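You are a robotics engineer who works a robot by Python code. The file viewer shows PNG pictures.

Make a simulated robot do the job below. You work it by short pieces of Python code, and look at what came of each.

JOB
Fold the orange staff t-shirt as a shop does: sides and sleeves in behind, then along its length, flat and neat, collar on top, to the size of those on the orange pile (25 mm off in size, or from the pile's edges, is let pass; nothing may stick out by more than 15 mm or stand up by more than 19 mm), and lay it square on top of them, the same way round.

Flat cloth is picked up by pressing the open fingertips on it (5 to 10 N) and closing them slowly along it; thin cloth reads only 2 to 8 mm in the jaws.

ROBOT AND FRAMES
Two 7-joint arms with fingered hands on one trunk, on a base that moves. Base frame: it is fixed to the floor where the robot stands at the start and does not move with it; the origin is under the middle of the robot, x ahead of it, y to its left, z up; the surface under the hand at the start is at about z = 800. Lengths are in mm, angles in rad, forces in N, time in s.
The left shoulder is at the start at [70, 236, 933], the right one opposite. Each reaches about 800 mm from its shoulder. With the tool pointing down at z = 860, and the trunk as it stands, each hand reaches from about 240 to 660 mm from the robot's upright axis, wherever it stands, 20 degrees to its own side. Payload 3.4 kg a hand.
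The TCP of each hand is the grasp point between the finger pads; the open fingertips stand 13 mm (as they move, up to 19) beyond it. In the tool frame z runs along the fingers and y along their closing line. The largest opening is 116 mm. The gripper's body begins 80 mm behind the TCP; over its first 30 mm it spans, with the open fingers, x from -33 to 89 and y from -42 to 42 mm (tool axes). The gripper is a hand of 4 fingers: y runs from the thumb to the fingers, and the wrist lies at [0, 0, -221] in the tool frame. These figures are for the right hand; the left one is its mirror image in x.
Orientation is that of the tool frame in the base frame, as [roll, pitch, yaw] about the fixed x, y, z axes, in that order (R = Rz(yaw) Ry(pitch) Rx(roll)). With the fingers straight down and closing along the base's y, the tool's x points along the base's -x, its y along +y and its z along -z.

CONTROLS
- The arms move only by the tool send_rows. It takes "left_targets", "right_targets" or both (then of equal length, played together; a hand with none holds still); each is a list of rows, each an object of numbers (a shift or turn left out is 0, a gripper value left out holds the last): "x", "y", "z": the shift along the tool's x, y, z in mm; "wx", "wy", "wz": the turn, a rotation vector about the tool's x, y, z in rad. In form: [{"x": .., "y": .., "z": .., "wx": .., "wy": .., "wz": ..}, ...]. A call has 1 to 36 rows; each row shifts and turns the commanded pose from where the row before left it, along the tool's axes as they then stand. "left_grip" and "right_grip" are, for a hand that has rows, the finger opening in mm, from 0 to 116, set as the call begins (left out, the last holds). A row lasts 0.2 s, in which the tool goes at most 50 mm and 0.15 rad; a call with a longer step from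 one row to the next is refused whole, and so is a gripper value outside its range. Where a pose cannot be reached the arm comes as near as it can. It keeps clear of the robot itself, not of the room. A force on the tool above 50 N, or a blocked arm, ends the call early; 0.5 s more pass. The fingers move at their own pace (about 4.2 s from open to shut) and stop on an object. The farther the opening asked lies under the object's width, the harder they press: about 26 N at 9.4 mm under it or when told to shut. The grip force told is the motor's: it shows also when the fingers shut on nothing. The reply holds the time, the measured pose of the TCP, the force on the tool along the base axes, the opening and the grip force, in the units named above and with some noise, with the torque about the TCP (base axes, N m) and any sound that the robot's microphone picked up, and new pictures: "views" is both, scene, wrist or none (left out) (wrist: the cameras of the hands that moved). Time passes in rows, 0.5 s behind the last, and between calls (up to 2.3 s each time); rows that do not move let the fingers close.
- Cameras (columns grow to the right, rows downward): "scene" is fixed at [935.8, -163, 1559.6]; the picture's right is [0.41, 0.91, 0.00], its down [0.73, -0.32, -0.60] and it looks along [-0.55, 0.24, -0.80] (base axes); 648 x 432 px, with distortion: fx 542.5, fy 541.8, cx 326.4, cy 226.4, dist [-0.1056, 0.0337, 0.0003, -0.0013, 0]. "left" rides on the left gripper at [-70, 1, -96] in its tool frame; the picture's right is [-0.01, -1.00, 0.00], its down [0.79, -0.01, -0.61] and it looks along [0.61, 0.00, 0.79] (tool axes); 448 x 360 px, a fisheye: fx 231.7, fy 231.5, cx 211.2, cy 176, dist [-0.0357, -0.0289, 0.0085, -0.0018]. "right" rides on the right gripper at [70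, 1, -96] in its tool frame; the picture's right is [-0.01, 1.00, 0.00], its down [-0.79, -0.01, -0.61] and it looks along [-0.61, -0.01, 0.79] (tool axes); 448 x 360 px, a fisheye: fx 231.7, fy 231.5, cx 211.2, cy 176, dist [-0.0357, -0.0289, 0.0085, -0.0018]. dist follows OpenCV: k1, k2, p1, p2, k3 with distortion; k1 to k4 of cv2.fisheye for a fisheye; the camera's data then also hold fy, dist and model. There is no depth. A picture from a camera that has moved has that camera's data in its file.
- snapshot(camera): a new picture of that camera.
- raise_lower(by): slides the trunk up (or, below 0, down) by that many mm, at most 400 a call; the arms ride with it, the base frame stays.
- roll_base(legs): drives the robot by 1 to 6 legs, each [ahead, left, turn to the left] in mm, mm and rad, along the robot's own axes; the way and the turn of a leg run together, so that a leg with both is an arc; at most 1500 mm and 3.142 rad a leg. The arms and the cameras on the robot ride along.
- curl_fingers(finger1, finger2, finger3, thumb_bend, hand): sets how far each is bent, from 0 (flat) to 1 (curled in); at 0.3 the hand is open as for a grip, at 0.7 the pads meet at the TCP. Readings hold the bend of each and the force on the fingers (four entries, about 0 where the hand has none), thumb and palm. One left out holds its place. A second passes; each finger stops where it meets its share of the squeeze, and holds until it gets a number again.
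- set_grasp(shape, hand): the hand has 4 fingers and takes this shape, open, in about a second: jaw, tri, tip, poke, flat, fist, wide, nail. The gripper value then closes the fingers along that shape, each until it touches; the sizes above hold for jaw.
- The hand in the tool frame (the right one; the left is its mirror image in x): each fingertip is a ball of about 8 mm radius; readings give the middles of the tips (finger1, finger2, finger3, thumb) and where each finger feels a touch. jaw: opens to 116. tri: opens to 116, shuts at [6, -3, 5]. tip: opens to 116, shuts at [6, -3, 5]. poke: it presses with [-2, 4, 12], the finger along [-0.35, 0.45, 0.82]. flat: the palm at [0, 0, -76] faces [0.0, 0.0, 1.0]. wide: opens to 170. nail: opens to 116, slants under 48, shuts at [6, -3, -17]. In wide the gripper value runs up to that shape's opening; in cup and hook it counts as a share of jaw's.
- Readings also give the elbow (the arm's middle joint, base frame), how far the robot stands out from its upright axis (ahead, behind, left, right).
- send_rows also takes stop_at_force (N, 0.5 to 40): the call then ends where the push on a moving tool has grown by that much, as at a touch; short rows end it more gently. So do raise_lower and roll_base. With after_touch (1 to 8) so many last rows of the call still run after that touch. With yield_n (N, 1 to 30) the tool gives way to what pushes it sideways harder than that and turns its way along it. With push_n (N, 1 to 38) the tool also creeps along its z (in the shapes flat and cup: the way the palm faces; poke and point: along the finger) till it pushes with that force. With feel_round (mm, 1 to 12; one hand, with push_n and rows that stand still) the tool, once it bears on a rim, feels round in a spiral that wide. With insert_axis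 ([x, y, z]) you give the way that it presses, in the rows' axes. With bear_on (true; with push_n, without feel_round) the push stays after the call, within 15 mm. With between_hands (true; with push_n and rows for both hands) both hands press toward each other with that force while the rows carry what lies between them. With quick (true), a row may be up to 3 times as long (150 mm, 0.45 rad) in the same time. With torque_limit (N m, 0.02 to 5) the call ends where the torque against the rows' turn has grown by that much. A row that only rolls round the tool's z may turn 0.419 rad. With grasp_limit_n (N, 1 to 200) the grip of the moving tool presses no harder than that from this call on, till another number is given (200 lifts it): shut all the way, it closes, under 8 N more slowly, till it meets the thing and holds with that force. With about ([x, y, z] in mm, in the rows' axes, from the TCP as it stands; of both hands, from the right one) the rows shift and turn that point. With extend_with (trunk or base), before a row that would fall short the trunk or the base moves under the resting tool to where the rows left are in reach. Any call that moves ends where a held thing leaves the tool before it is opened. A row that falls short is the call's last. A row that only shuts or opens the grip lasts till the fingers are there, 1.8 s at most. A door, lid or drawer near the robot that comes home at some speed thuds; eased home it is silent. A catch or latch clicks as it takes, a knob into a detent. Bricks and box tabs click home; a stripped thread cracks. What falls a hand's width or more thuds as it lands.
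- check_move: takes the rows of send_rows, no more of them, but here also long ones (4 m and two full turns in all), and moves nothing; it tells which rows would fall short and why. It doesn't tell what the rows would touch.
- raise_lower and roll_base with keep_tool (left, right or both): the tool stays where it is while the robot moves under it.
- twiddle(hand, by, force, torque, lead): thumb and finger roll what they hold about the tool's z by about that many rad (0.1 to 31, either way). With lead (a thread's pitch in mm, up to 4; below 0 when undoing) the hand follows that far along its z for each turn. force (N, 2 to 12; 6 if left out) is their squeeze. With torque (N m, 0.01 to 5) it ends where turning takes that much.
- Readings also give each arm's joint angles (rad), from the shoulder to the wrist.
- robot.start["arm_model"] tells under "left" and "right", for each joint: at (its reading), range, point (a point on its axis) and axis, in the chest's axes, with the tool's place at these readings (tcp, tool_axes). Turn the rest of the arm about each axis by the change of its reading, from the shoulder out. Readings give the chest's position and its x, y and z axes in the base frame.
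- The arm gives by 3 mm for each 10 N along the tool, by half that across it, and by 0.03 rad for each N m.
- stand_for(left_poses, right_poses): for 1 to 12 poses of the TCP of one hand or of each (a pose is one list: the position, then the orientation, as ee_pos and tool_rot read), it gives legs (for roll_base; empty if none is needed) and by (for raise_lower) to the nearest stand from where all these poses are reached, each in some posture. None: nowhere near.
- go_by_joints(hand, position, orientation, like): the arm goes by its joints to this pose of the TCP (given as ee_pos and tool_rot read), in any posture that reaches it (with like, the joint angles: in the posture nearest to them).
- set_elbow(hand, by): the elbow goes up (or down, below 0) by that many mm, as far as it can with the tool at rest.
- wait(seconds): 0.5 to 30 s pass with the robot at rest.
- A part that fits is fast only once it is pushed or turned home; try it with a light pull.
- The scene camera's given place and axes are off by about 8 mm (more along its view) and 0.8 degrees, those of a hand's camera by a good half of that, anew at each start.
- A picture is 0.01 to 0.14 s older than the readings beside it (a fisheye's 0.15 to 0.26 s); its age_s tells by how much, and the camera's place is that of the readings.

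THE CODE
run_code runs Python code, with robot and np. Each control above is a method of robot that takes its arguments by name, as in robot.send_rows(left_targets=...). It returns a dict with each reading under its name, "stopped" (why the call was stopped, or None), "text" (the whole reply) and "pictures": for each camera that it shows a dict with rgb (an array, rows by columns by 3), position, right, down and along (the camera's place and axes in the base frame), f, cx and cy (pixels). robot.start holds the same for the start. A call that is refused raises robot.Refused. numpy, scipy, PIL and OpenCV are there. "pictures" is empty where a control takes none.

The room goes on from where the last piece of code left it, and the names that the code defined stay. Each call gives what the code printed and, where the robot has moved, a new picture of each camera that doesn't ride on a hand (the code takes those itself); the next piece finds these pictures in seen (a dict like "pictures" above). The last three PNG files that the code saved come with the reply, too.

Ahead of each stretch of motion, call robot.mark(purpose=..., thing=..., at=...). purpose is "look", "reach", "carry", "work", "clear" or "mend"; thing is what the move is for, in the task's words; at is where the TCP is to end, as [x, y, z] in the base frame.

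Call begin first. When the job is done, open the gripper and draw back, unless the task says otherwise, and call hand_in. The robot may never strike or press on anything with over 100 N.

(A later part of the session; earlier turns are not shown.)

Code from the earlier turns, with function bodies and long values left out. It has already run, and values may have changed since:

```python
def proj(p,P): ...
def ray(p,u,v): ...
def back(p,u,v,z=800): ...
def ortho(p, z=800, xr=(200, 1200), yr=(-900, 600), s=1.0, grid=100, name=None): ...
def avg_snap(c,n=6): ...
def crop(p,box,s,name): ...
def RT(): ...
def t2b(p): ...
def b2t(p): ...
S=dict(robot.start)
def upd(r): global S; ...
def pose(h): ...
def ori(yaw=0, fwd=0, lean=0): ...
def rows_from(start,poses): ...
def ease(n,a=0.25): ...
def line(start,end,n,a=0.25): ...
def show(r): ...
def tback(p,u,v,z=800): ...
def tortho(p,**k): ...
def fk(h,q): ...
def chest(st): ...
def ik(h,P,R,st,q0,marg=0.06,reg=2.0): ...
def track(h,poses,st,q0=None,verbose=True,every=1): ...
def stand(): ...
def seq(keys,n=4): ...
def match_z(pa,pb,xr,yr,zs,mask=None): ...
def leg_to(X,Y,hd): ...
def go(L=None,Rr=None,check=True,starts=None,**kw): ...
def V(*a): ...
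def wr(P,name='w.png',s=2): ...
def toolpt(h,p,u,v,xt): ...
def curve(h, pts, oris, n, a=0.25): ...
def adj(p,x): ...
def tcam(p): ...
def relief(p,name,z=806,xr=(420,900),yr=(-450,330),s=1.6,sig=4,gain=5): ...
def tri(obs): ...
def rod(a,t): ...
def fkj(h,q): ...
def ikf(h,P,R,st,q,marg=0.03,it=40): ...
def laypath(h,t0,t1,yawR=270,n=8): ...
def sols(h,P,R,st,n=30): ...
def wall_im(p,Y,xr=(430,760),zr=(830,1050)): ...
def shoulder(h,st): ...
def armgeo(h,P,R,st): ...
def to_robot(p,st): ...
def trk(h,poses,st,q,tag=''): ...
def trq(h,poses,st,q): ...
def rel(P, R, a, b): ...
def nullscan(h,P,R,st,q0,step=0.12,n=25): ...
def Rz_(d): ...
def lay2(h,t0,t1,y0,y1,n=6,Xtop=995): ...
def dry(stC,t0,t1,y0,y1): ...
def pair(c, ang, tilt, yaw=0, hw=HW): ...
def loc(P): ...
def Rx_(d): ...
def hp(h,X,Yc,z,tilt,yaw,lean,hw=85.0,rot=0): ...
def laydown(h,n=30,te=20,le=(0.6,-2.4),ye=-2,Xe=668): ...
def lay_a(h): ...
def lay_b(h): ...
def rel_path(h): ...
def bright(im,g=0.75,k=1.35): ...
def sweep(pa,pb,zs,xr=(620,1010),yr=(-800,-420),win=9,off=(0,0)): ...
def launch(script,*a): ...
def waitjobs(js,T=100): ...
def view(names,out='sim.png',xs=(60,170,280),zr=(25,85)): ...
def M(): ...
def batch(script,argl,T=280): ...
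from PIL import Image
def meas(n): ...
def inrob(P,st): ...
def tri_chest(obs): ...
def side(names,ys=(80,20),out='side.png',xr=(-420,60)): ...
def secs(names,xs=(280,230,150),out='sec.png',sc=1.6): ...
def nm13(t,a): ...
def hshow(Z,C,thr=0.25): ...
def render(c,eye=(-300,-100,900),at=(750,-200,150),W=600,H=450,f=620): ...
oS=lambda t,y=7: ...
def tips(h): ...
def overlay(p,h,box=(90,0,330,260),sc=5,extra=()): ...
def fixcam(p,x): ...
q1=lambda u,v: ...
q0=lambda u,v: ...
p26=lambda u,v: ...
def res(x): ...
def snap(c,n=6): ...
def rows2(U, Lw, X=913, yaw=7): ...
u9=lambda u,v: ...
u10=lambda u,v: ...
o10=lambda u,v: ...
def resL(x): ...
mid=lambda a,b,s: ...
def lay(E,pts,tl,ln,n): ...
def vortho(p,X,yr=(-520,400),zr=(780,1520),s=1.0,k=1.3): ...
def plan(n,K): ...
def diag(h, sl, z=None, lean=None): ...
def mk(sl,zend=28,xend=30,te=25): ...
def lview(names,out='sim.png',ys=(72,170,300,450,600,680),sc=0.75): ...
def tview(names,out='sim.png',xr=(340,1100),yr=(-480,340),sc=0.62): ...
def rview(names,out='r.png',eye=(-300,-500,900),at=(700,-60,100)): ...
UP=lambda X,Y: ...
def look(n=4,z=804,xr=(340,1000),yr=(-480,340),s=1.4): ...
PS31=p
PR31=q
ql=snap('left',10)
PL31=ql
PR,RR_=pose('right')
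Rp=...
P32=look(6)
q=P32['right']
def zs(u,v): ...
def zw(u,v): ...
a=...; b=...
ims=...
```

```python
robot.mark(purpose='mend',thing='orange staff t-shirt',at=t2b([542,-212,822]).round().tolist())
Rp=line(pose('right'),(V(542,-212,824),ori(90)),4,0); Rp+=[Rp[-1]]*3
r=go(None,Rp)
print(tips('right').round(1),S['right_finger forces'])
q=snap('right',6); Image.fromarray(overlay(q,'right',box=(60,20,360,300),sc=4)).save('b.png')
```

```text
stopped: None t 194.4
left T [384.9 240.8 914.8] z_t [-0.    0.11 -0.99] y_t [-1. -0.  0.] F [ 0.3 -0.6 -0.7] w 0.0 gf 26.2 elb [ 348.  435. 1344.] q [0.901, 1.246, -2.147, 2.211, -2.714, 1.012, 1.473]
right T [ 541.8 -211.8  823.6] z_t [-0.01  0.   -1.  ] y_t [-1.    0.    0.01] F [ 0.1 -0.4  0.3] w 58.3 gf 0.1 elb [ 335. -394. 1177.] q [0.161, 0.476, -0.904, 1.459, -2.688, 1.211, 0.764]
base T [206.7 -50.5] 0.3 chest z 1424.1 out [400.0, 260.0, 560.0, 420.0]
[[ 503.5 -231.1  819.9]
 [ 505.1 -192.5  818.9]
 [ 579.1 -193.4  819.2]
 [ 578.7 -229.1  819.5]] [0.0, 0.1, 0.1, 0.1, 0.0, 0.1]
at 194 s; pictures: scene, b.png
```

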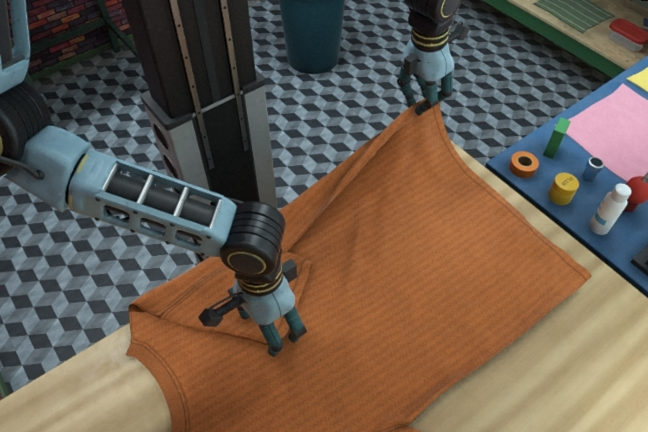

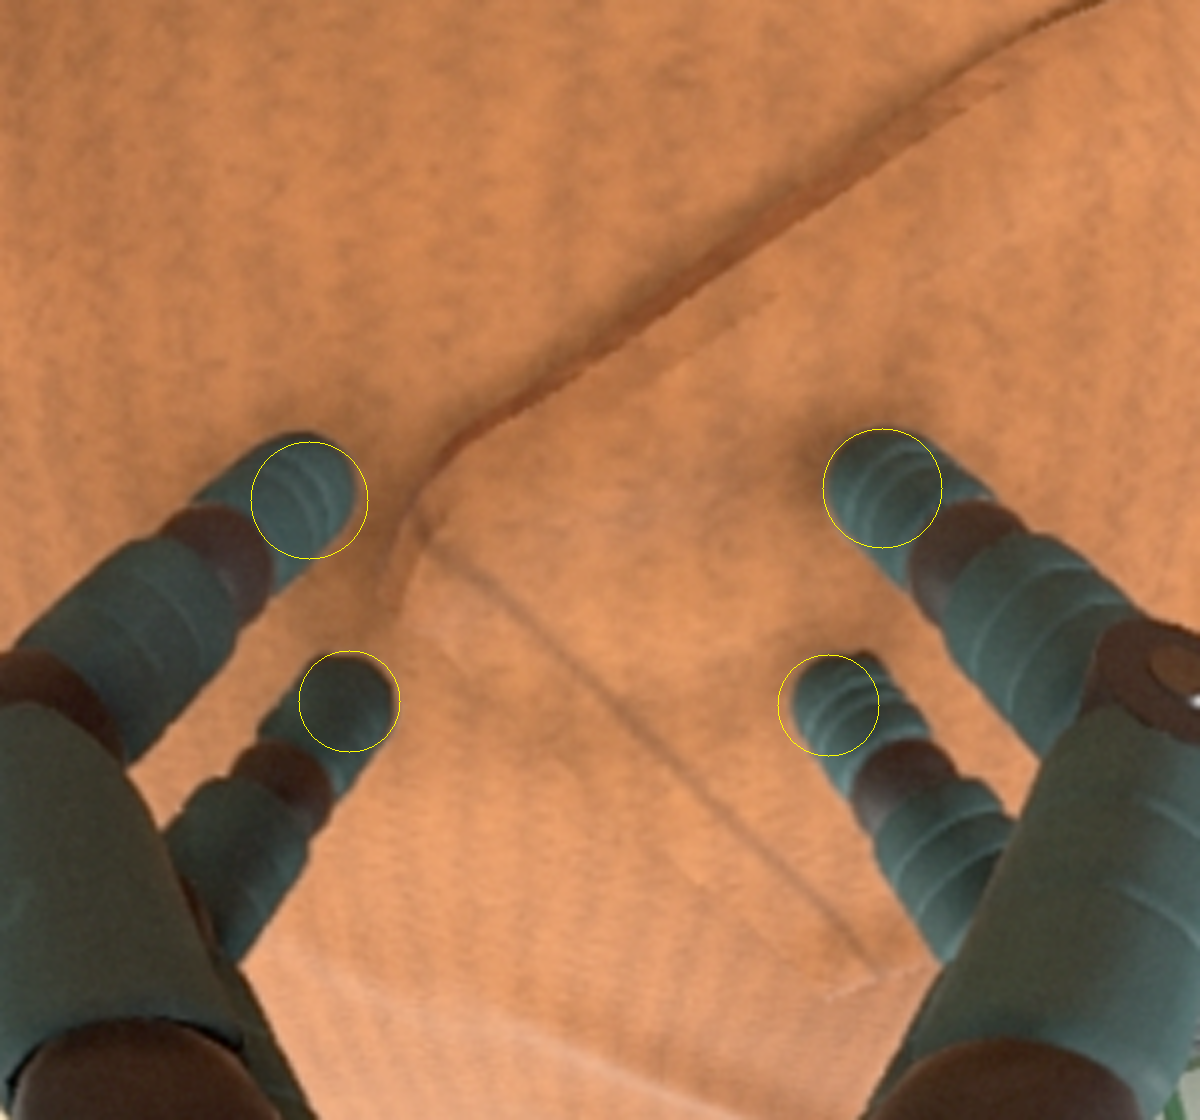

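```python
r=upd(robot.send_rows(right_targets=[dict(x=0)]*6,push_n=2.5)); show(r); print(tips('right').round(1),S['right_finger forces'])
ff=S['right_finger forces']
if pose('right')[0][2]>818.5:
    r=upd(robot.send_rows(right_targets=[dict(y=2.75)]*10+[dict(y=1.0)]+[dict(x=0)]*2,right_grip=0,push_n=2.5)); show(r); print(tips('right').round(1),S['right_finger forces'])
P33=look(6); Image.fromarray(overlay(P33['right'],'right',box=(60,20,360,300),sc=4)).save('b.png')
```

```text
stopped: None t 196.0
left T [384.9 240.9 914.8] z_t [-0.    0.11 -0.99] y_t [-1. -0.  0.] F [ 0.3 -0.5 -0.5] w 0.0 gf 26.0 elb [ 348.  435. 1344.] q [0.901, 1.246, -2.147, 2.211, -2.714, 1.012, 1.473]
right T [ 542.  -212.1  819.9] z_t [-0.01  0.   -1.  ] y_t [-1.    0.    0.01] F [ 0.1 -0.6  0.5] w 58.3 gf 0.0 elb [ 335. -392. 1176.] q [0.162, 0.471, -0.906, 1.442, -2.69, 1.199, 0.759]
base T [206.7 -50.5] 0.3 chest z 1424.1 out [400.0, 260.0, 560.0, 420.0]
[[ 503.6 -231.3  816.2]
 [ 505.3 -192.7  815.2]
 [ 579.2 -193.6  815.5]
 [ 578.8 -229.3  815.8]] [0.0, 0.0, 0.0, 0.0, 0.0, 0.0]
stopped: None t 199.1
left T [384.9 241.  914.7] z_t [-0.    0.11 -0.99] y_t [-1. -0.  0.] F [ 0.2 -0.9 -0.6] w 0.0 gf 25.7 elb [ 348.  435. 1344.] q [0.901, 1.246, -2.147, 2.211, -2.712, 1.012, 1.471]
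right T [ 513.4 -211.5  819.2] z_t [-0.  0. -1.] y_t [-1. -0.  0.] F [ 1.5 -0.3  3.2] w 0.0 gf 25.9 elb [ 317. -403. 1178.] q [0.094, 0.513, -0.922, 1.527, -2.726, 1.192, 0.813]
base T [206.7 -50.5] 0.3 chest z 1424.1 out [360.0, 260.0, 560.0, 430.0]
[[ 502.7 -230.4  813.4]
 [ 505.1 -192.3  813. ]
 [ 521.1 -192.2  813.1]
 [ 518.6 -229.9  812.9]] [0.0, 0.0, 0.0, 0.1, 0.0, 0.0]
at 200 s; pictures: scene, s.png, a.png, b.png
```

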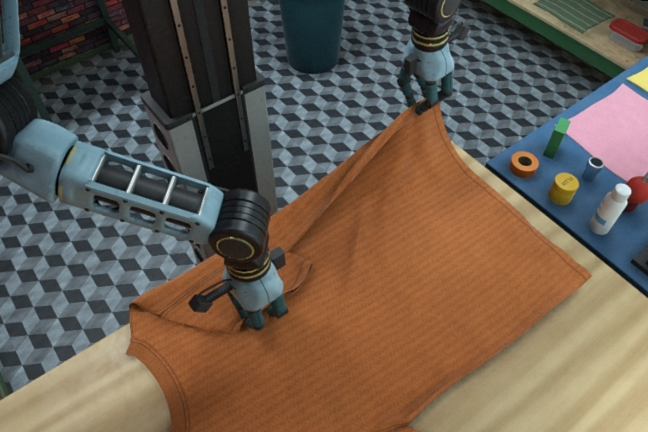

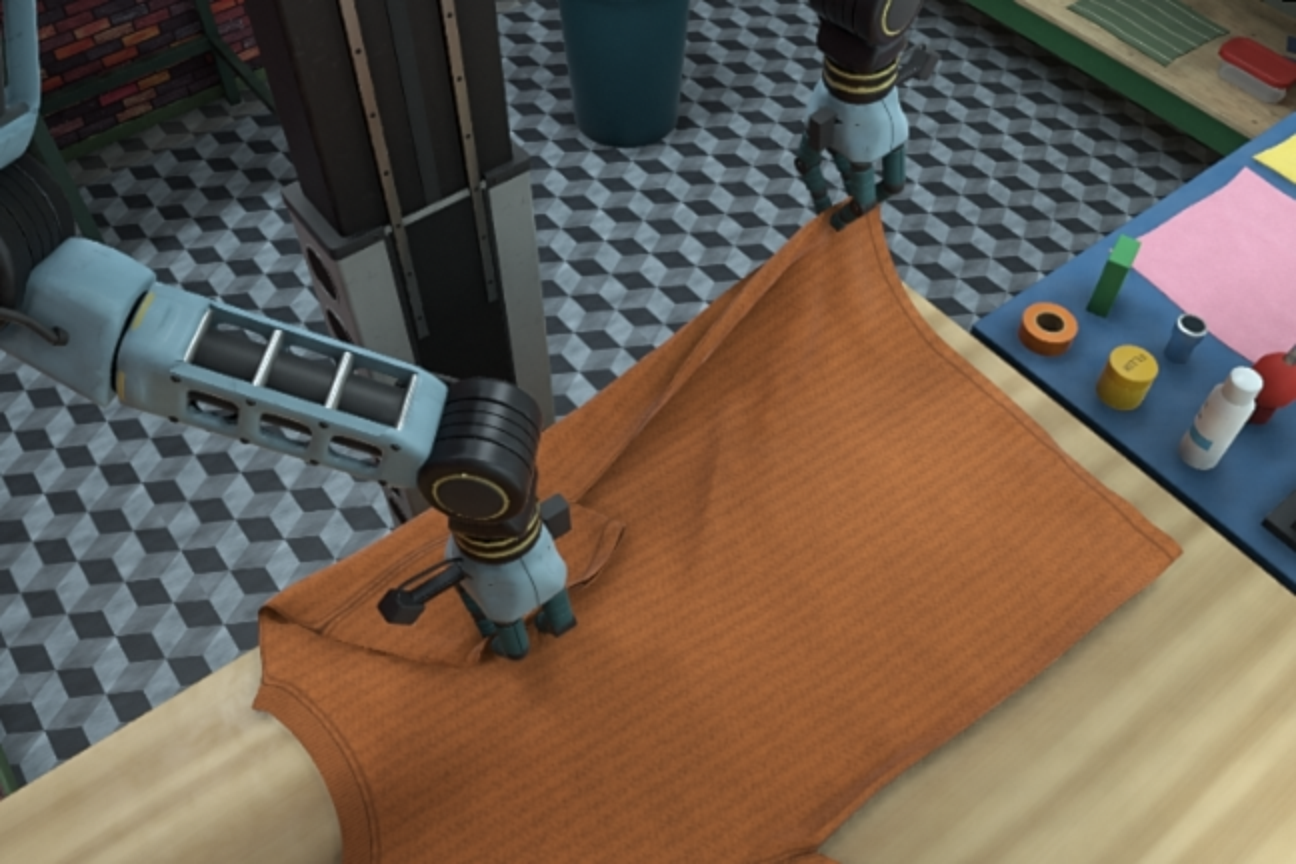

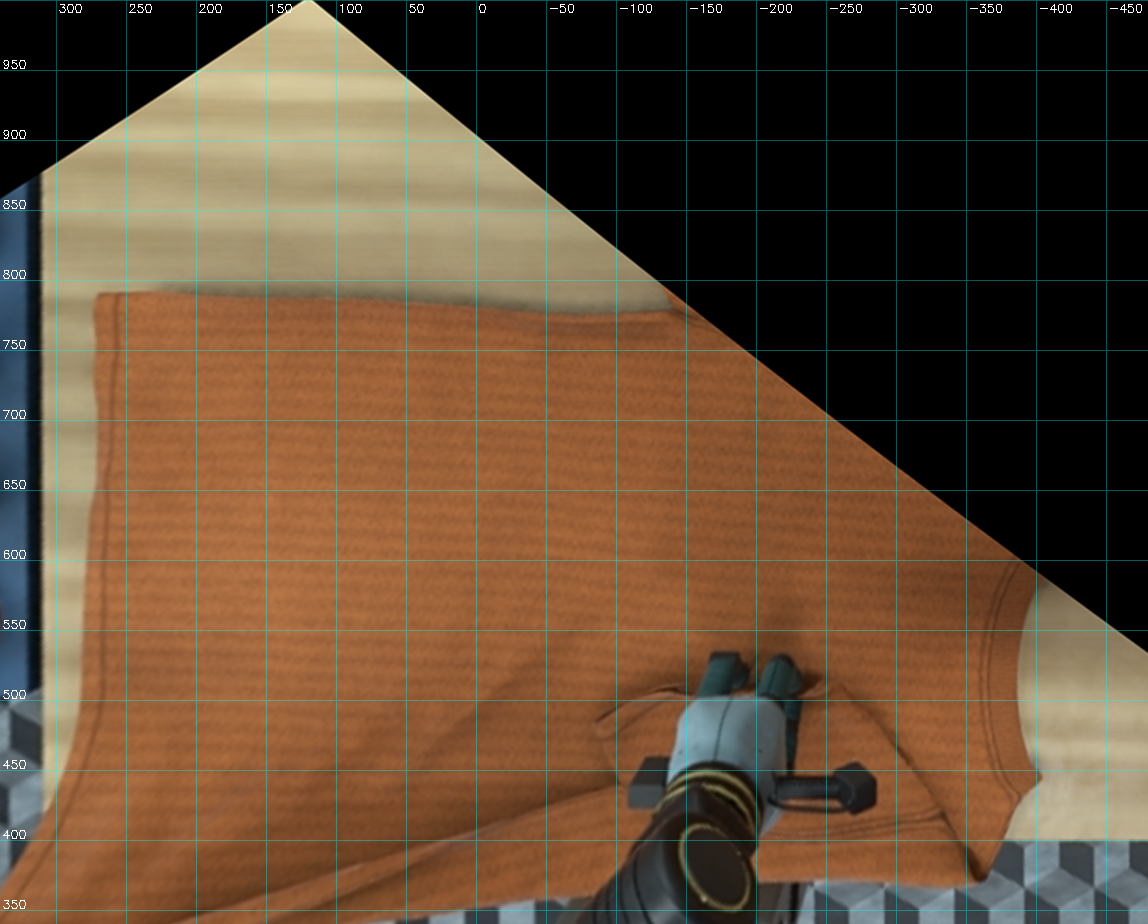

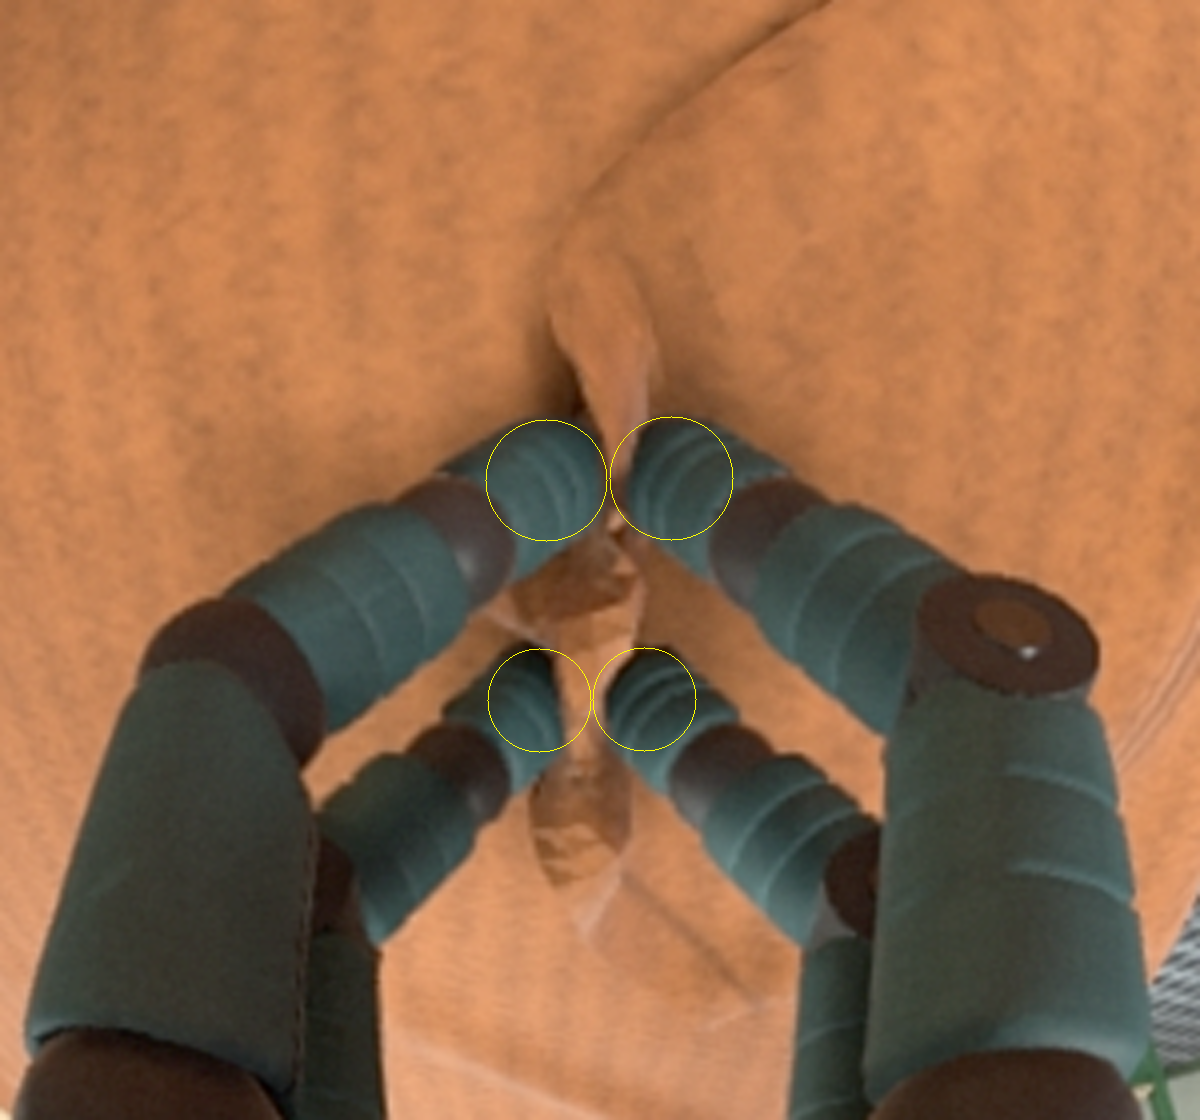

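```python
robot.mark(purpose='work',thing='orange staff t-shirt',at=t2b([573,-236,828]).round().tolist())
PL,RL=pose('left'); PR,RR_=pose('right')
Lp=curve('left',[PL,V(425,242,906),V(472,242,876),V(508,242,830)],[RL,ori(90,-8,4),ori(90,-17,2),ori(90,-25,0)],13,0.2)
Rp=curve('right',[PR,V(520,-214,838),V(550,-227,850),V(573,-236,829)],[RR_,ori(89,-2),ori(86,-8),ori(83,-12)],13,0.2)
print([int(np.linalg.norm(a[0]-b[0])) for a,b in zip(Lp,Rp)])
r=go(Lp,Rp)
P34=look(6)
```

```text
[479, 476, 473, 471, 471, 472, 474, 476, 477, 479, 481, 482, 482]
stopped: None t 202.7
left T [508.1 241.3 829.8] z_t [-0.42 -0.   -0.91] y_t [-0.91  0.    0.42] F [0.  0.2 0. ] w 0.0 gf 25.7 elb [ 443.  339. 1274.] q [0.895, 0.695, -1.922, 1.164, -1.552, 1.035, 0.489]
right T [ 572.3 -236.9  828.2] z_t [-0.21  0.   -0.98] y_t [-0.97  0.12  0.2 ] F [-0.2 -0.8  0.3] w 0.0 gf 25.7 elb [ 379. -371. 1183.] q [0.33, 0.387, -0.841, 1.183, -2.484, 1.358, 0.656]
base T [206.7 -50.5] 0.3 chest z 1424.1 out [470.0, 260.0, 460.0, 400.0]
at 203 s; pictures: scene, w.png, s.png, a.png
```

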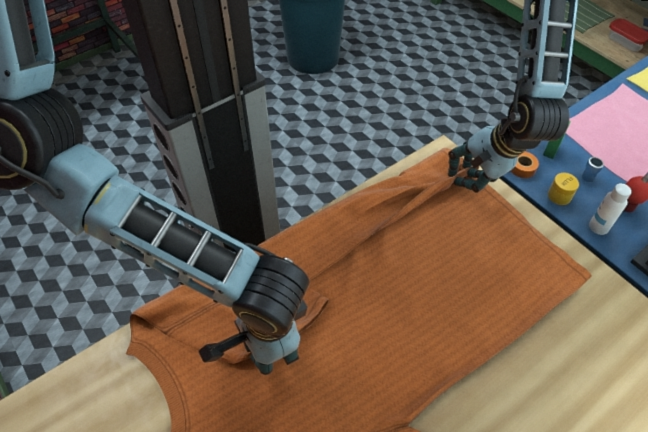

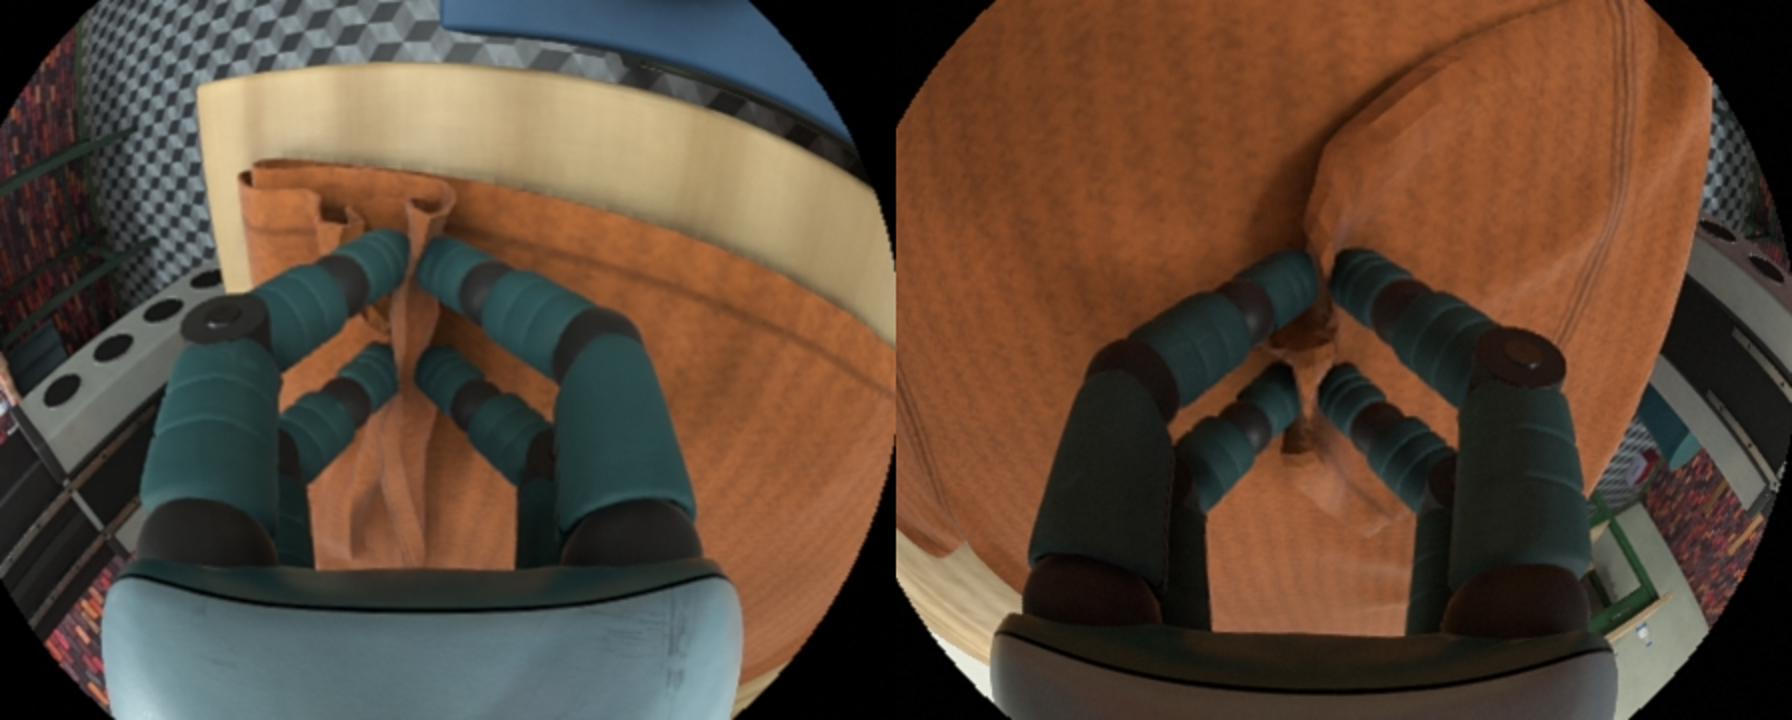

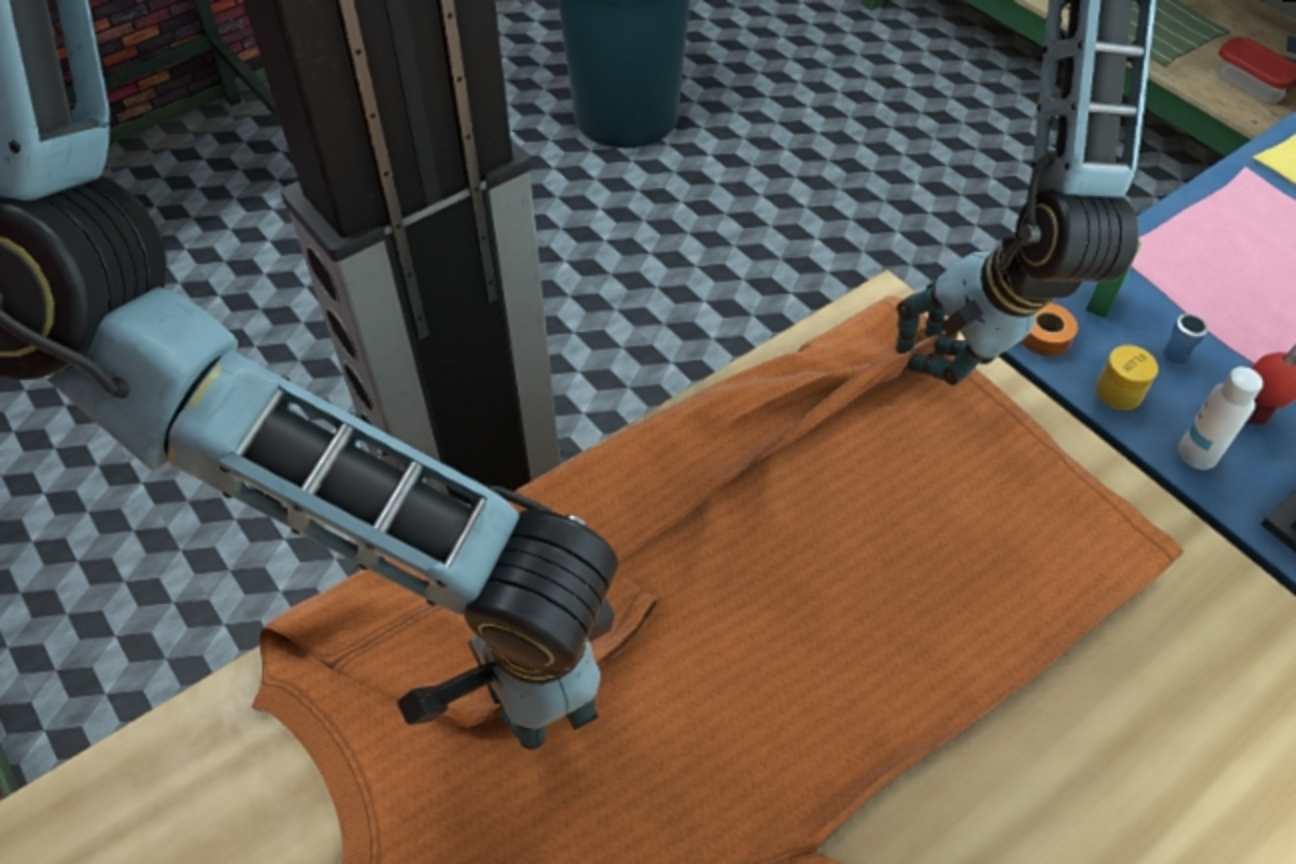

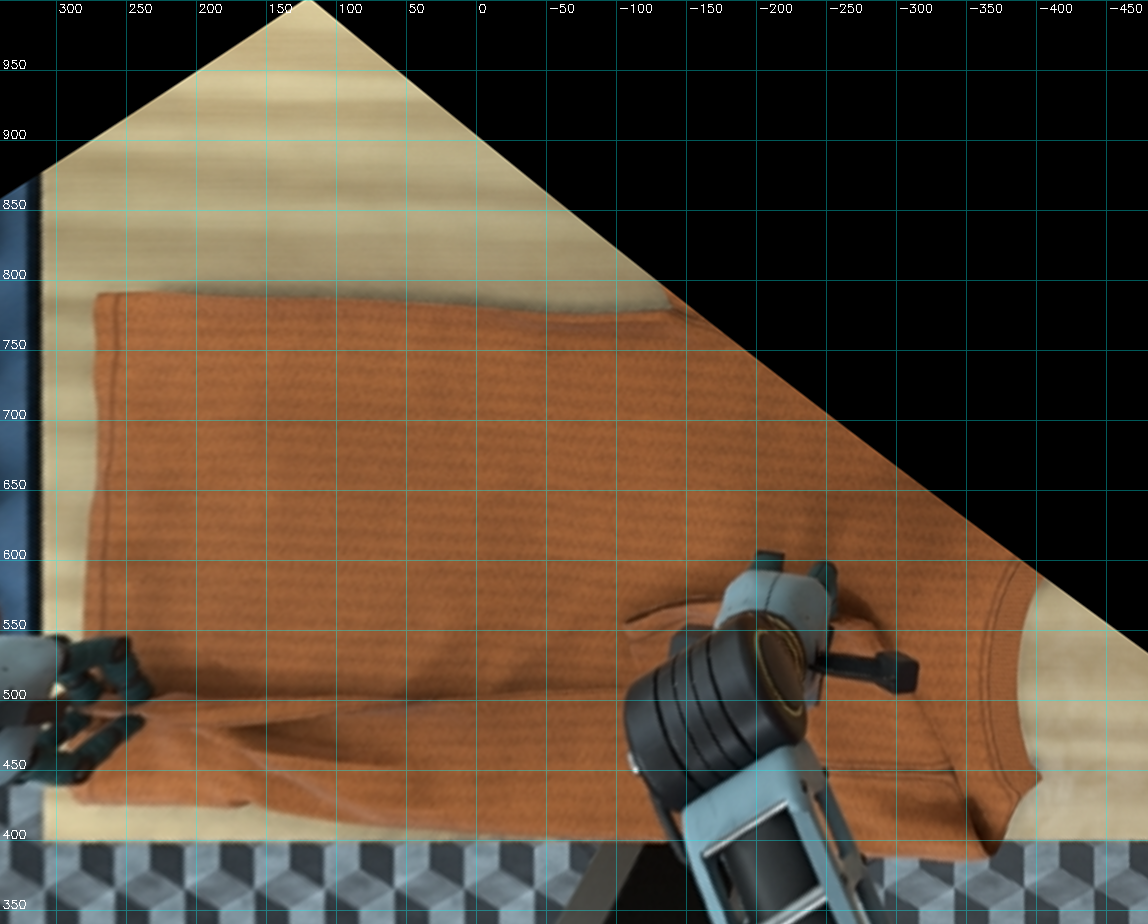

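```python
p=snap('scene',16); p['rgb']=p['rgb'].astype(np.uint8)
Image.fromarray(bright(p['rgb'].astype(float),0.9,1.2)[130:280,290:510]).resize((1540,1050),Image.BICUBIC).save('a.png')
q=snap('left',10); q['rgb']=q['rgb'].astype(np.uint8)
Image.fromarray(bright(q['rgb'].astype(float),0.9,1.2)[60:290,90:290]).resize((1100,1265),Image.BICUBIC).save('b.png')
Image.fromarray(bright(tortho(q,z=810,xr=(380,560),yr=(120,320),s=5,grid=20).astype(float),0.9,1.2)).save('c.png')
print(tips('left').round())
```

```text
[[499. 260. 828.]
 [496. 222. 830.]
 [511. 223. 823.]
 [512. 258. 822.]]
at 203 s; pictures: a.png, b.png, c.png
```

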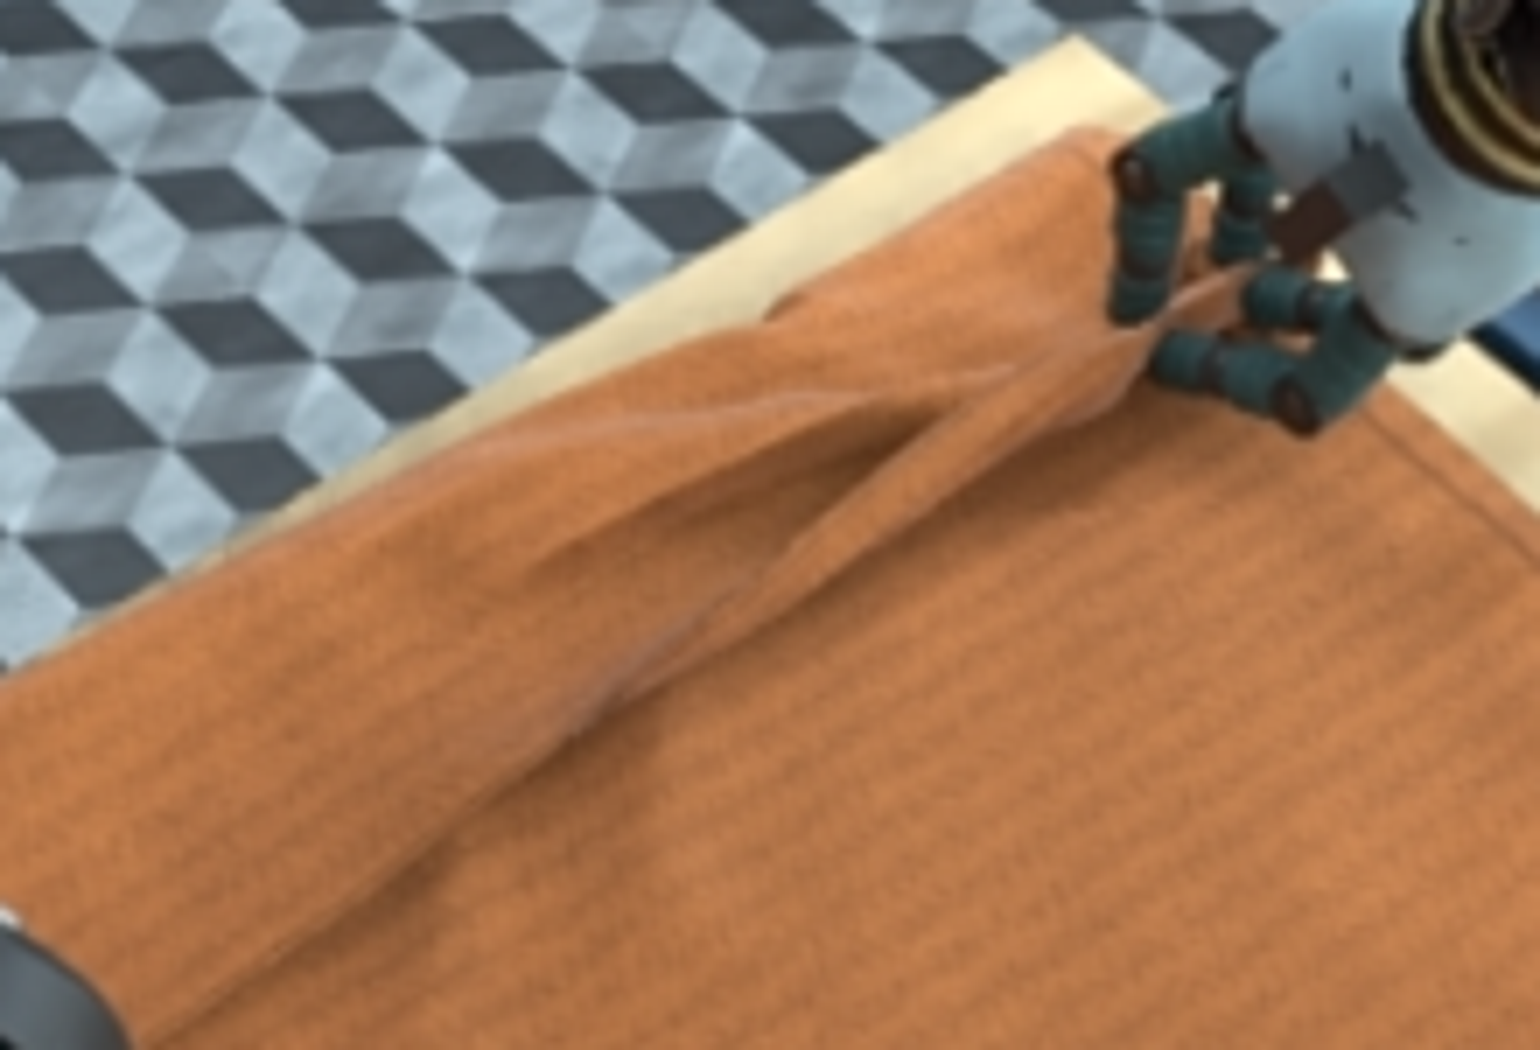

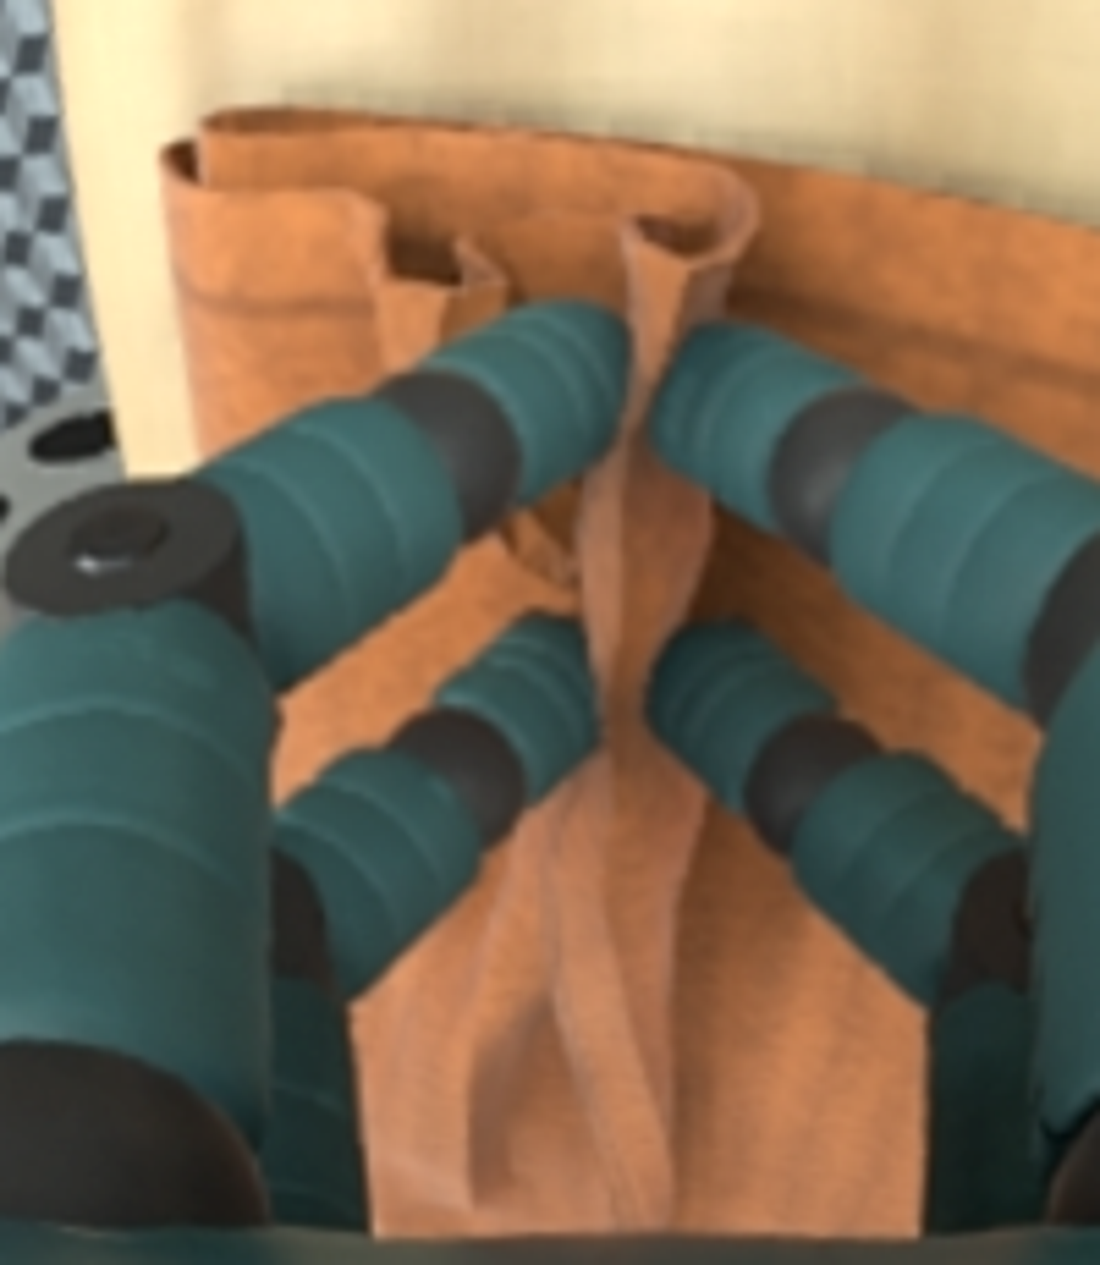

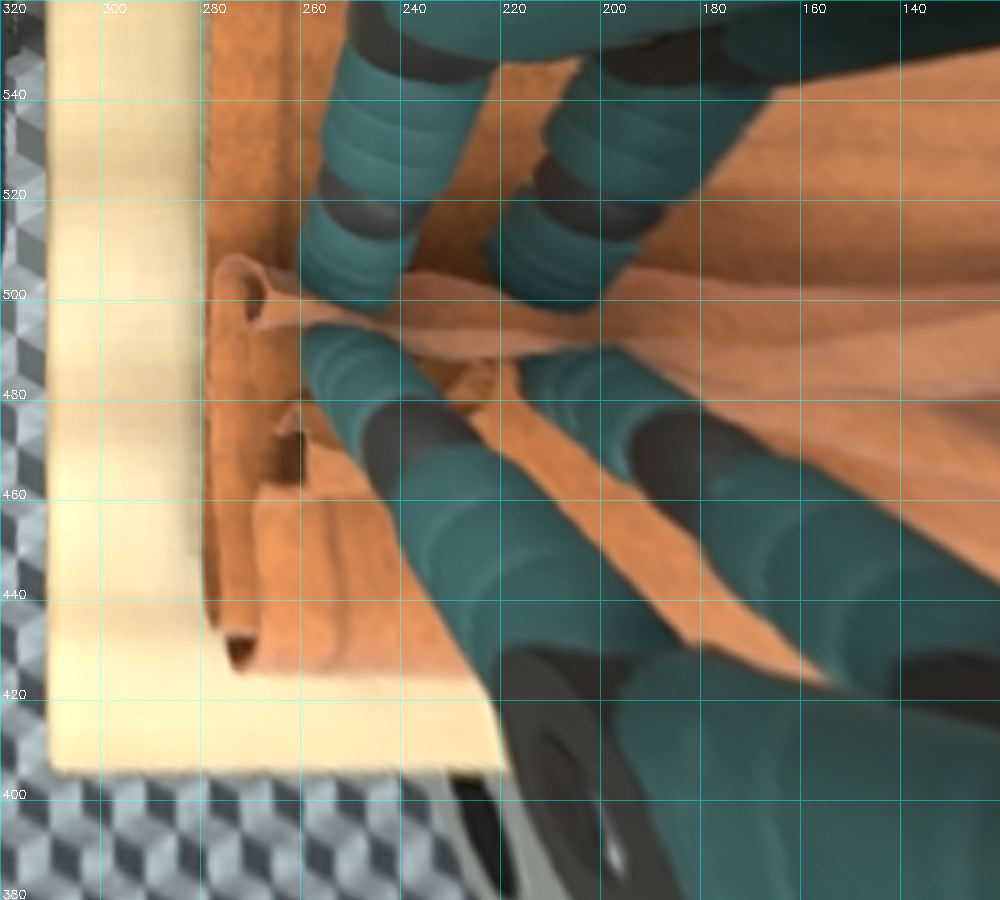

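```python
robot.mark(purpose='clear',thing='orange staff t-shirt',at=t2b([700,-246,870]).round().tolist())
PL,RL=pose('left'); PR,RR_=pose('right')
Lp=line((PL,RL),(V(512,241,825),ori(90,0)),4,0); Lp+=line(Lp[-1],(V(572,241,824),ori(90,0)),8,0); Lp+=curve('l',[Lp[-1][0],V(600,240,838),V(635,238,890)],[ori(90)]*3,5,0)
Rp=line((PR,RR_),(V(588,-238,823),ori(85,0)),4,0); Rp+=line(Rp[-1],(V(664,-243,822),ori(87,0)),8,0); Rp+=curve('r',[Rp[-1][0],V(690,-244,836),V(720,-245,890)],[ori(87),ori(88),ori(90)],5,0)
r=go(Lp,Rp,left_grip=30,right_grip=30)
P35=look(6)
```

```text
stopped: None t 206.7
left T [634.6 238.  890.5] z_t [-0.  0. -1.] y_t [-1. -0.  0.] F [ 0.2 -0.   0. ] w 29.8 gf 0.1 elb [ 452.  367. 1322.] q [1.11, 0.819, -1.944, 1.405, -1.841, 0.836, 0.749]
right T [ 720.6 -244.9  889.8] z_t [ 0.  0. -1.] y_t [-1.  0. -0.] F [ 0.2 -0.3 -0.3] w 32.2 gf 0.2 elb [ 451. -348. 1220.] q [0.639, 0.302, -0.845, 0.932, -2.459, 1.278, 0.433]
base T [206.7 -50.5] 0.3 chest z 1423.4 out [580.0, 260.0, 490.0, 370.0]
at 207 s; pictures: scene, w.png, s.png, a.png
```

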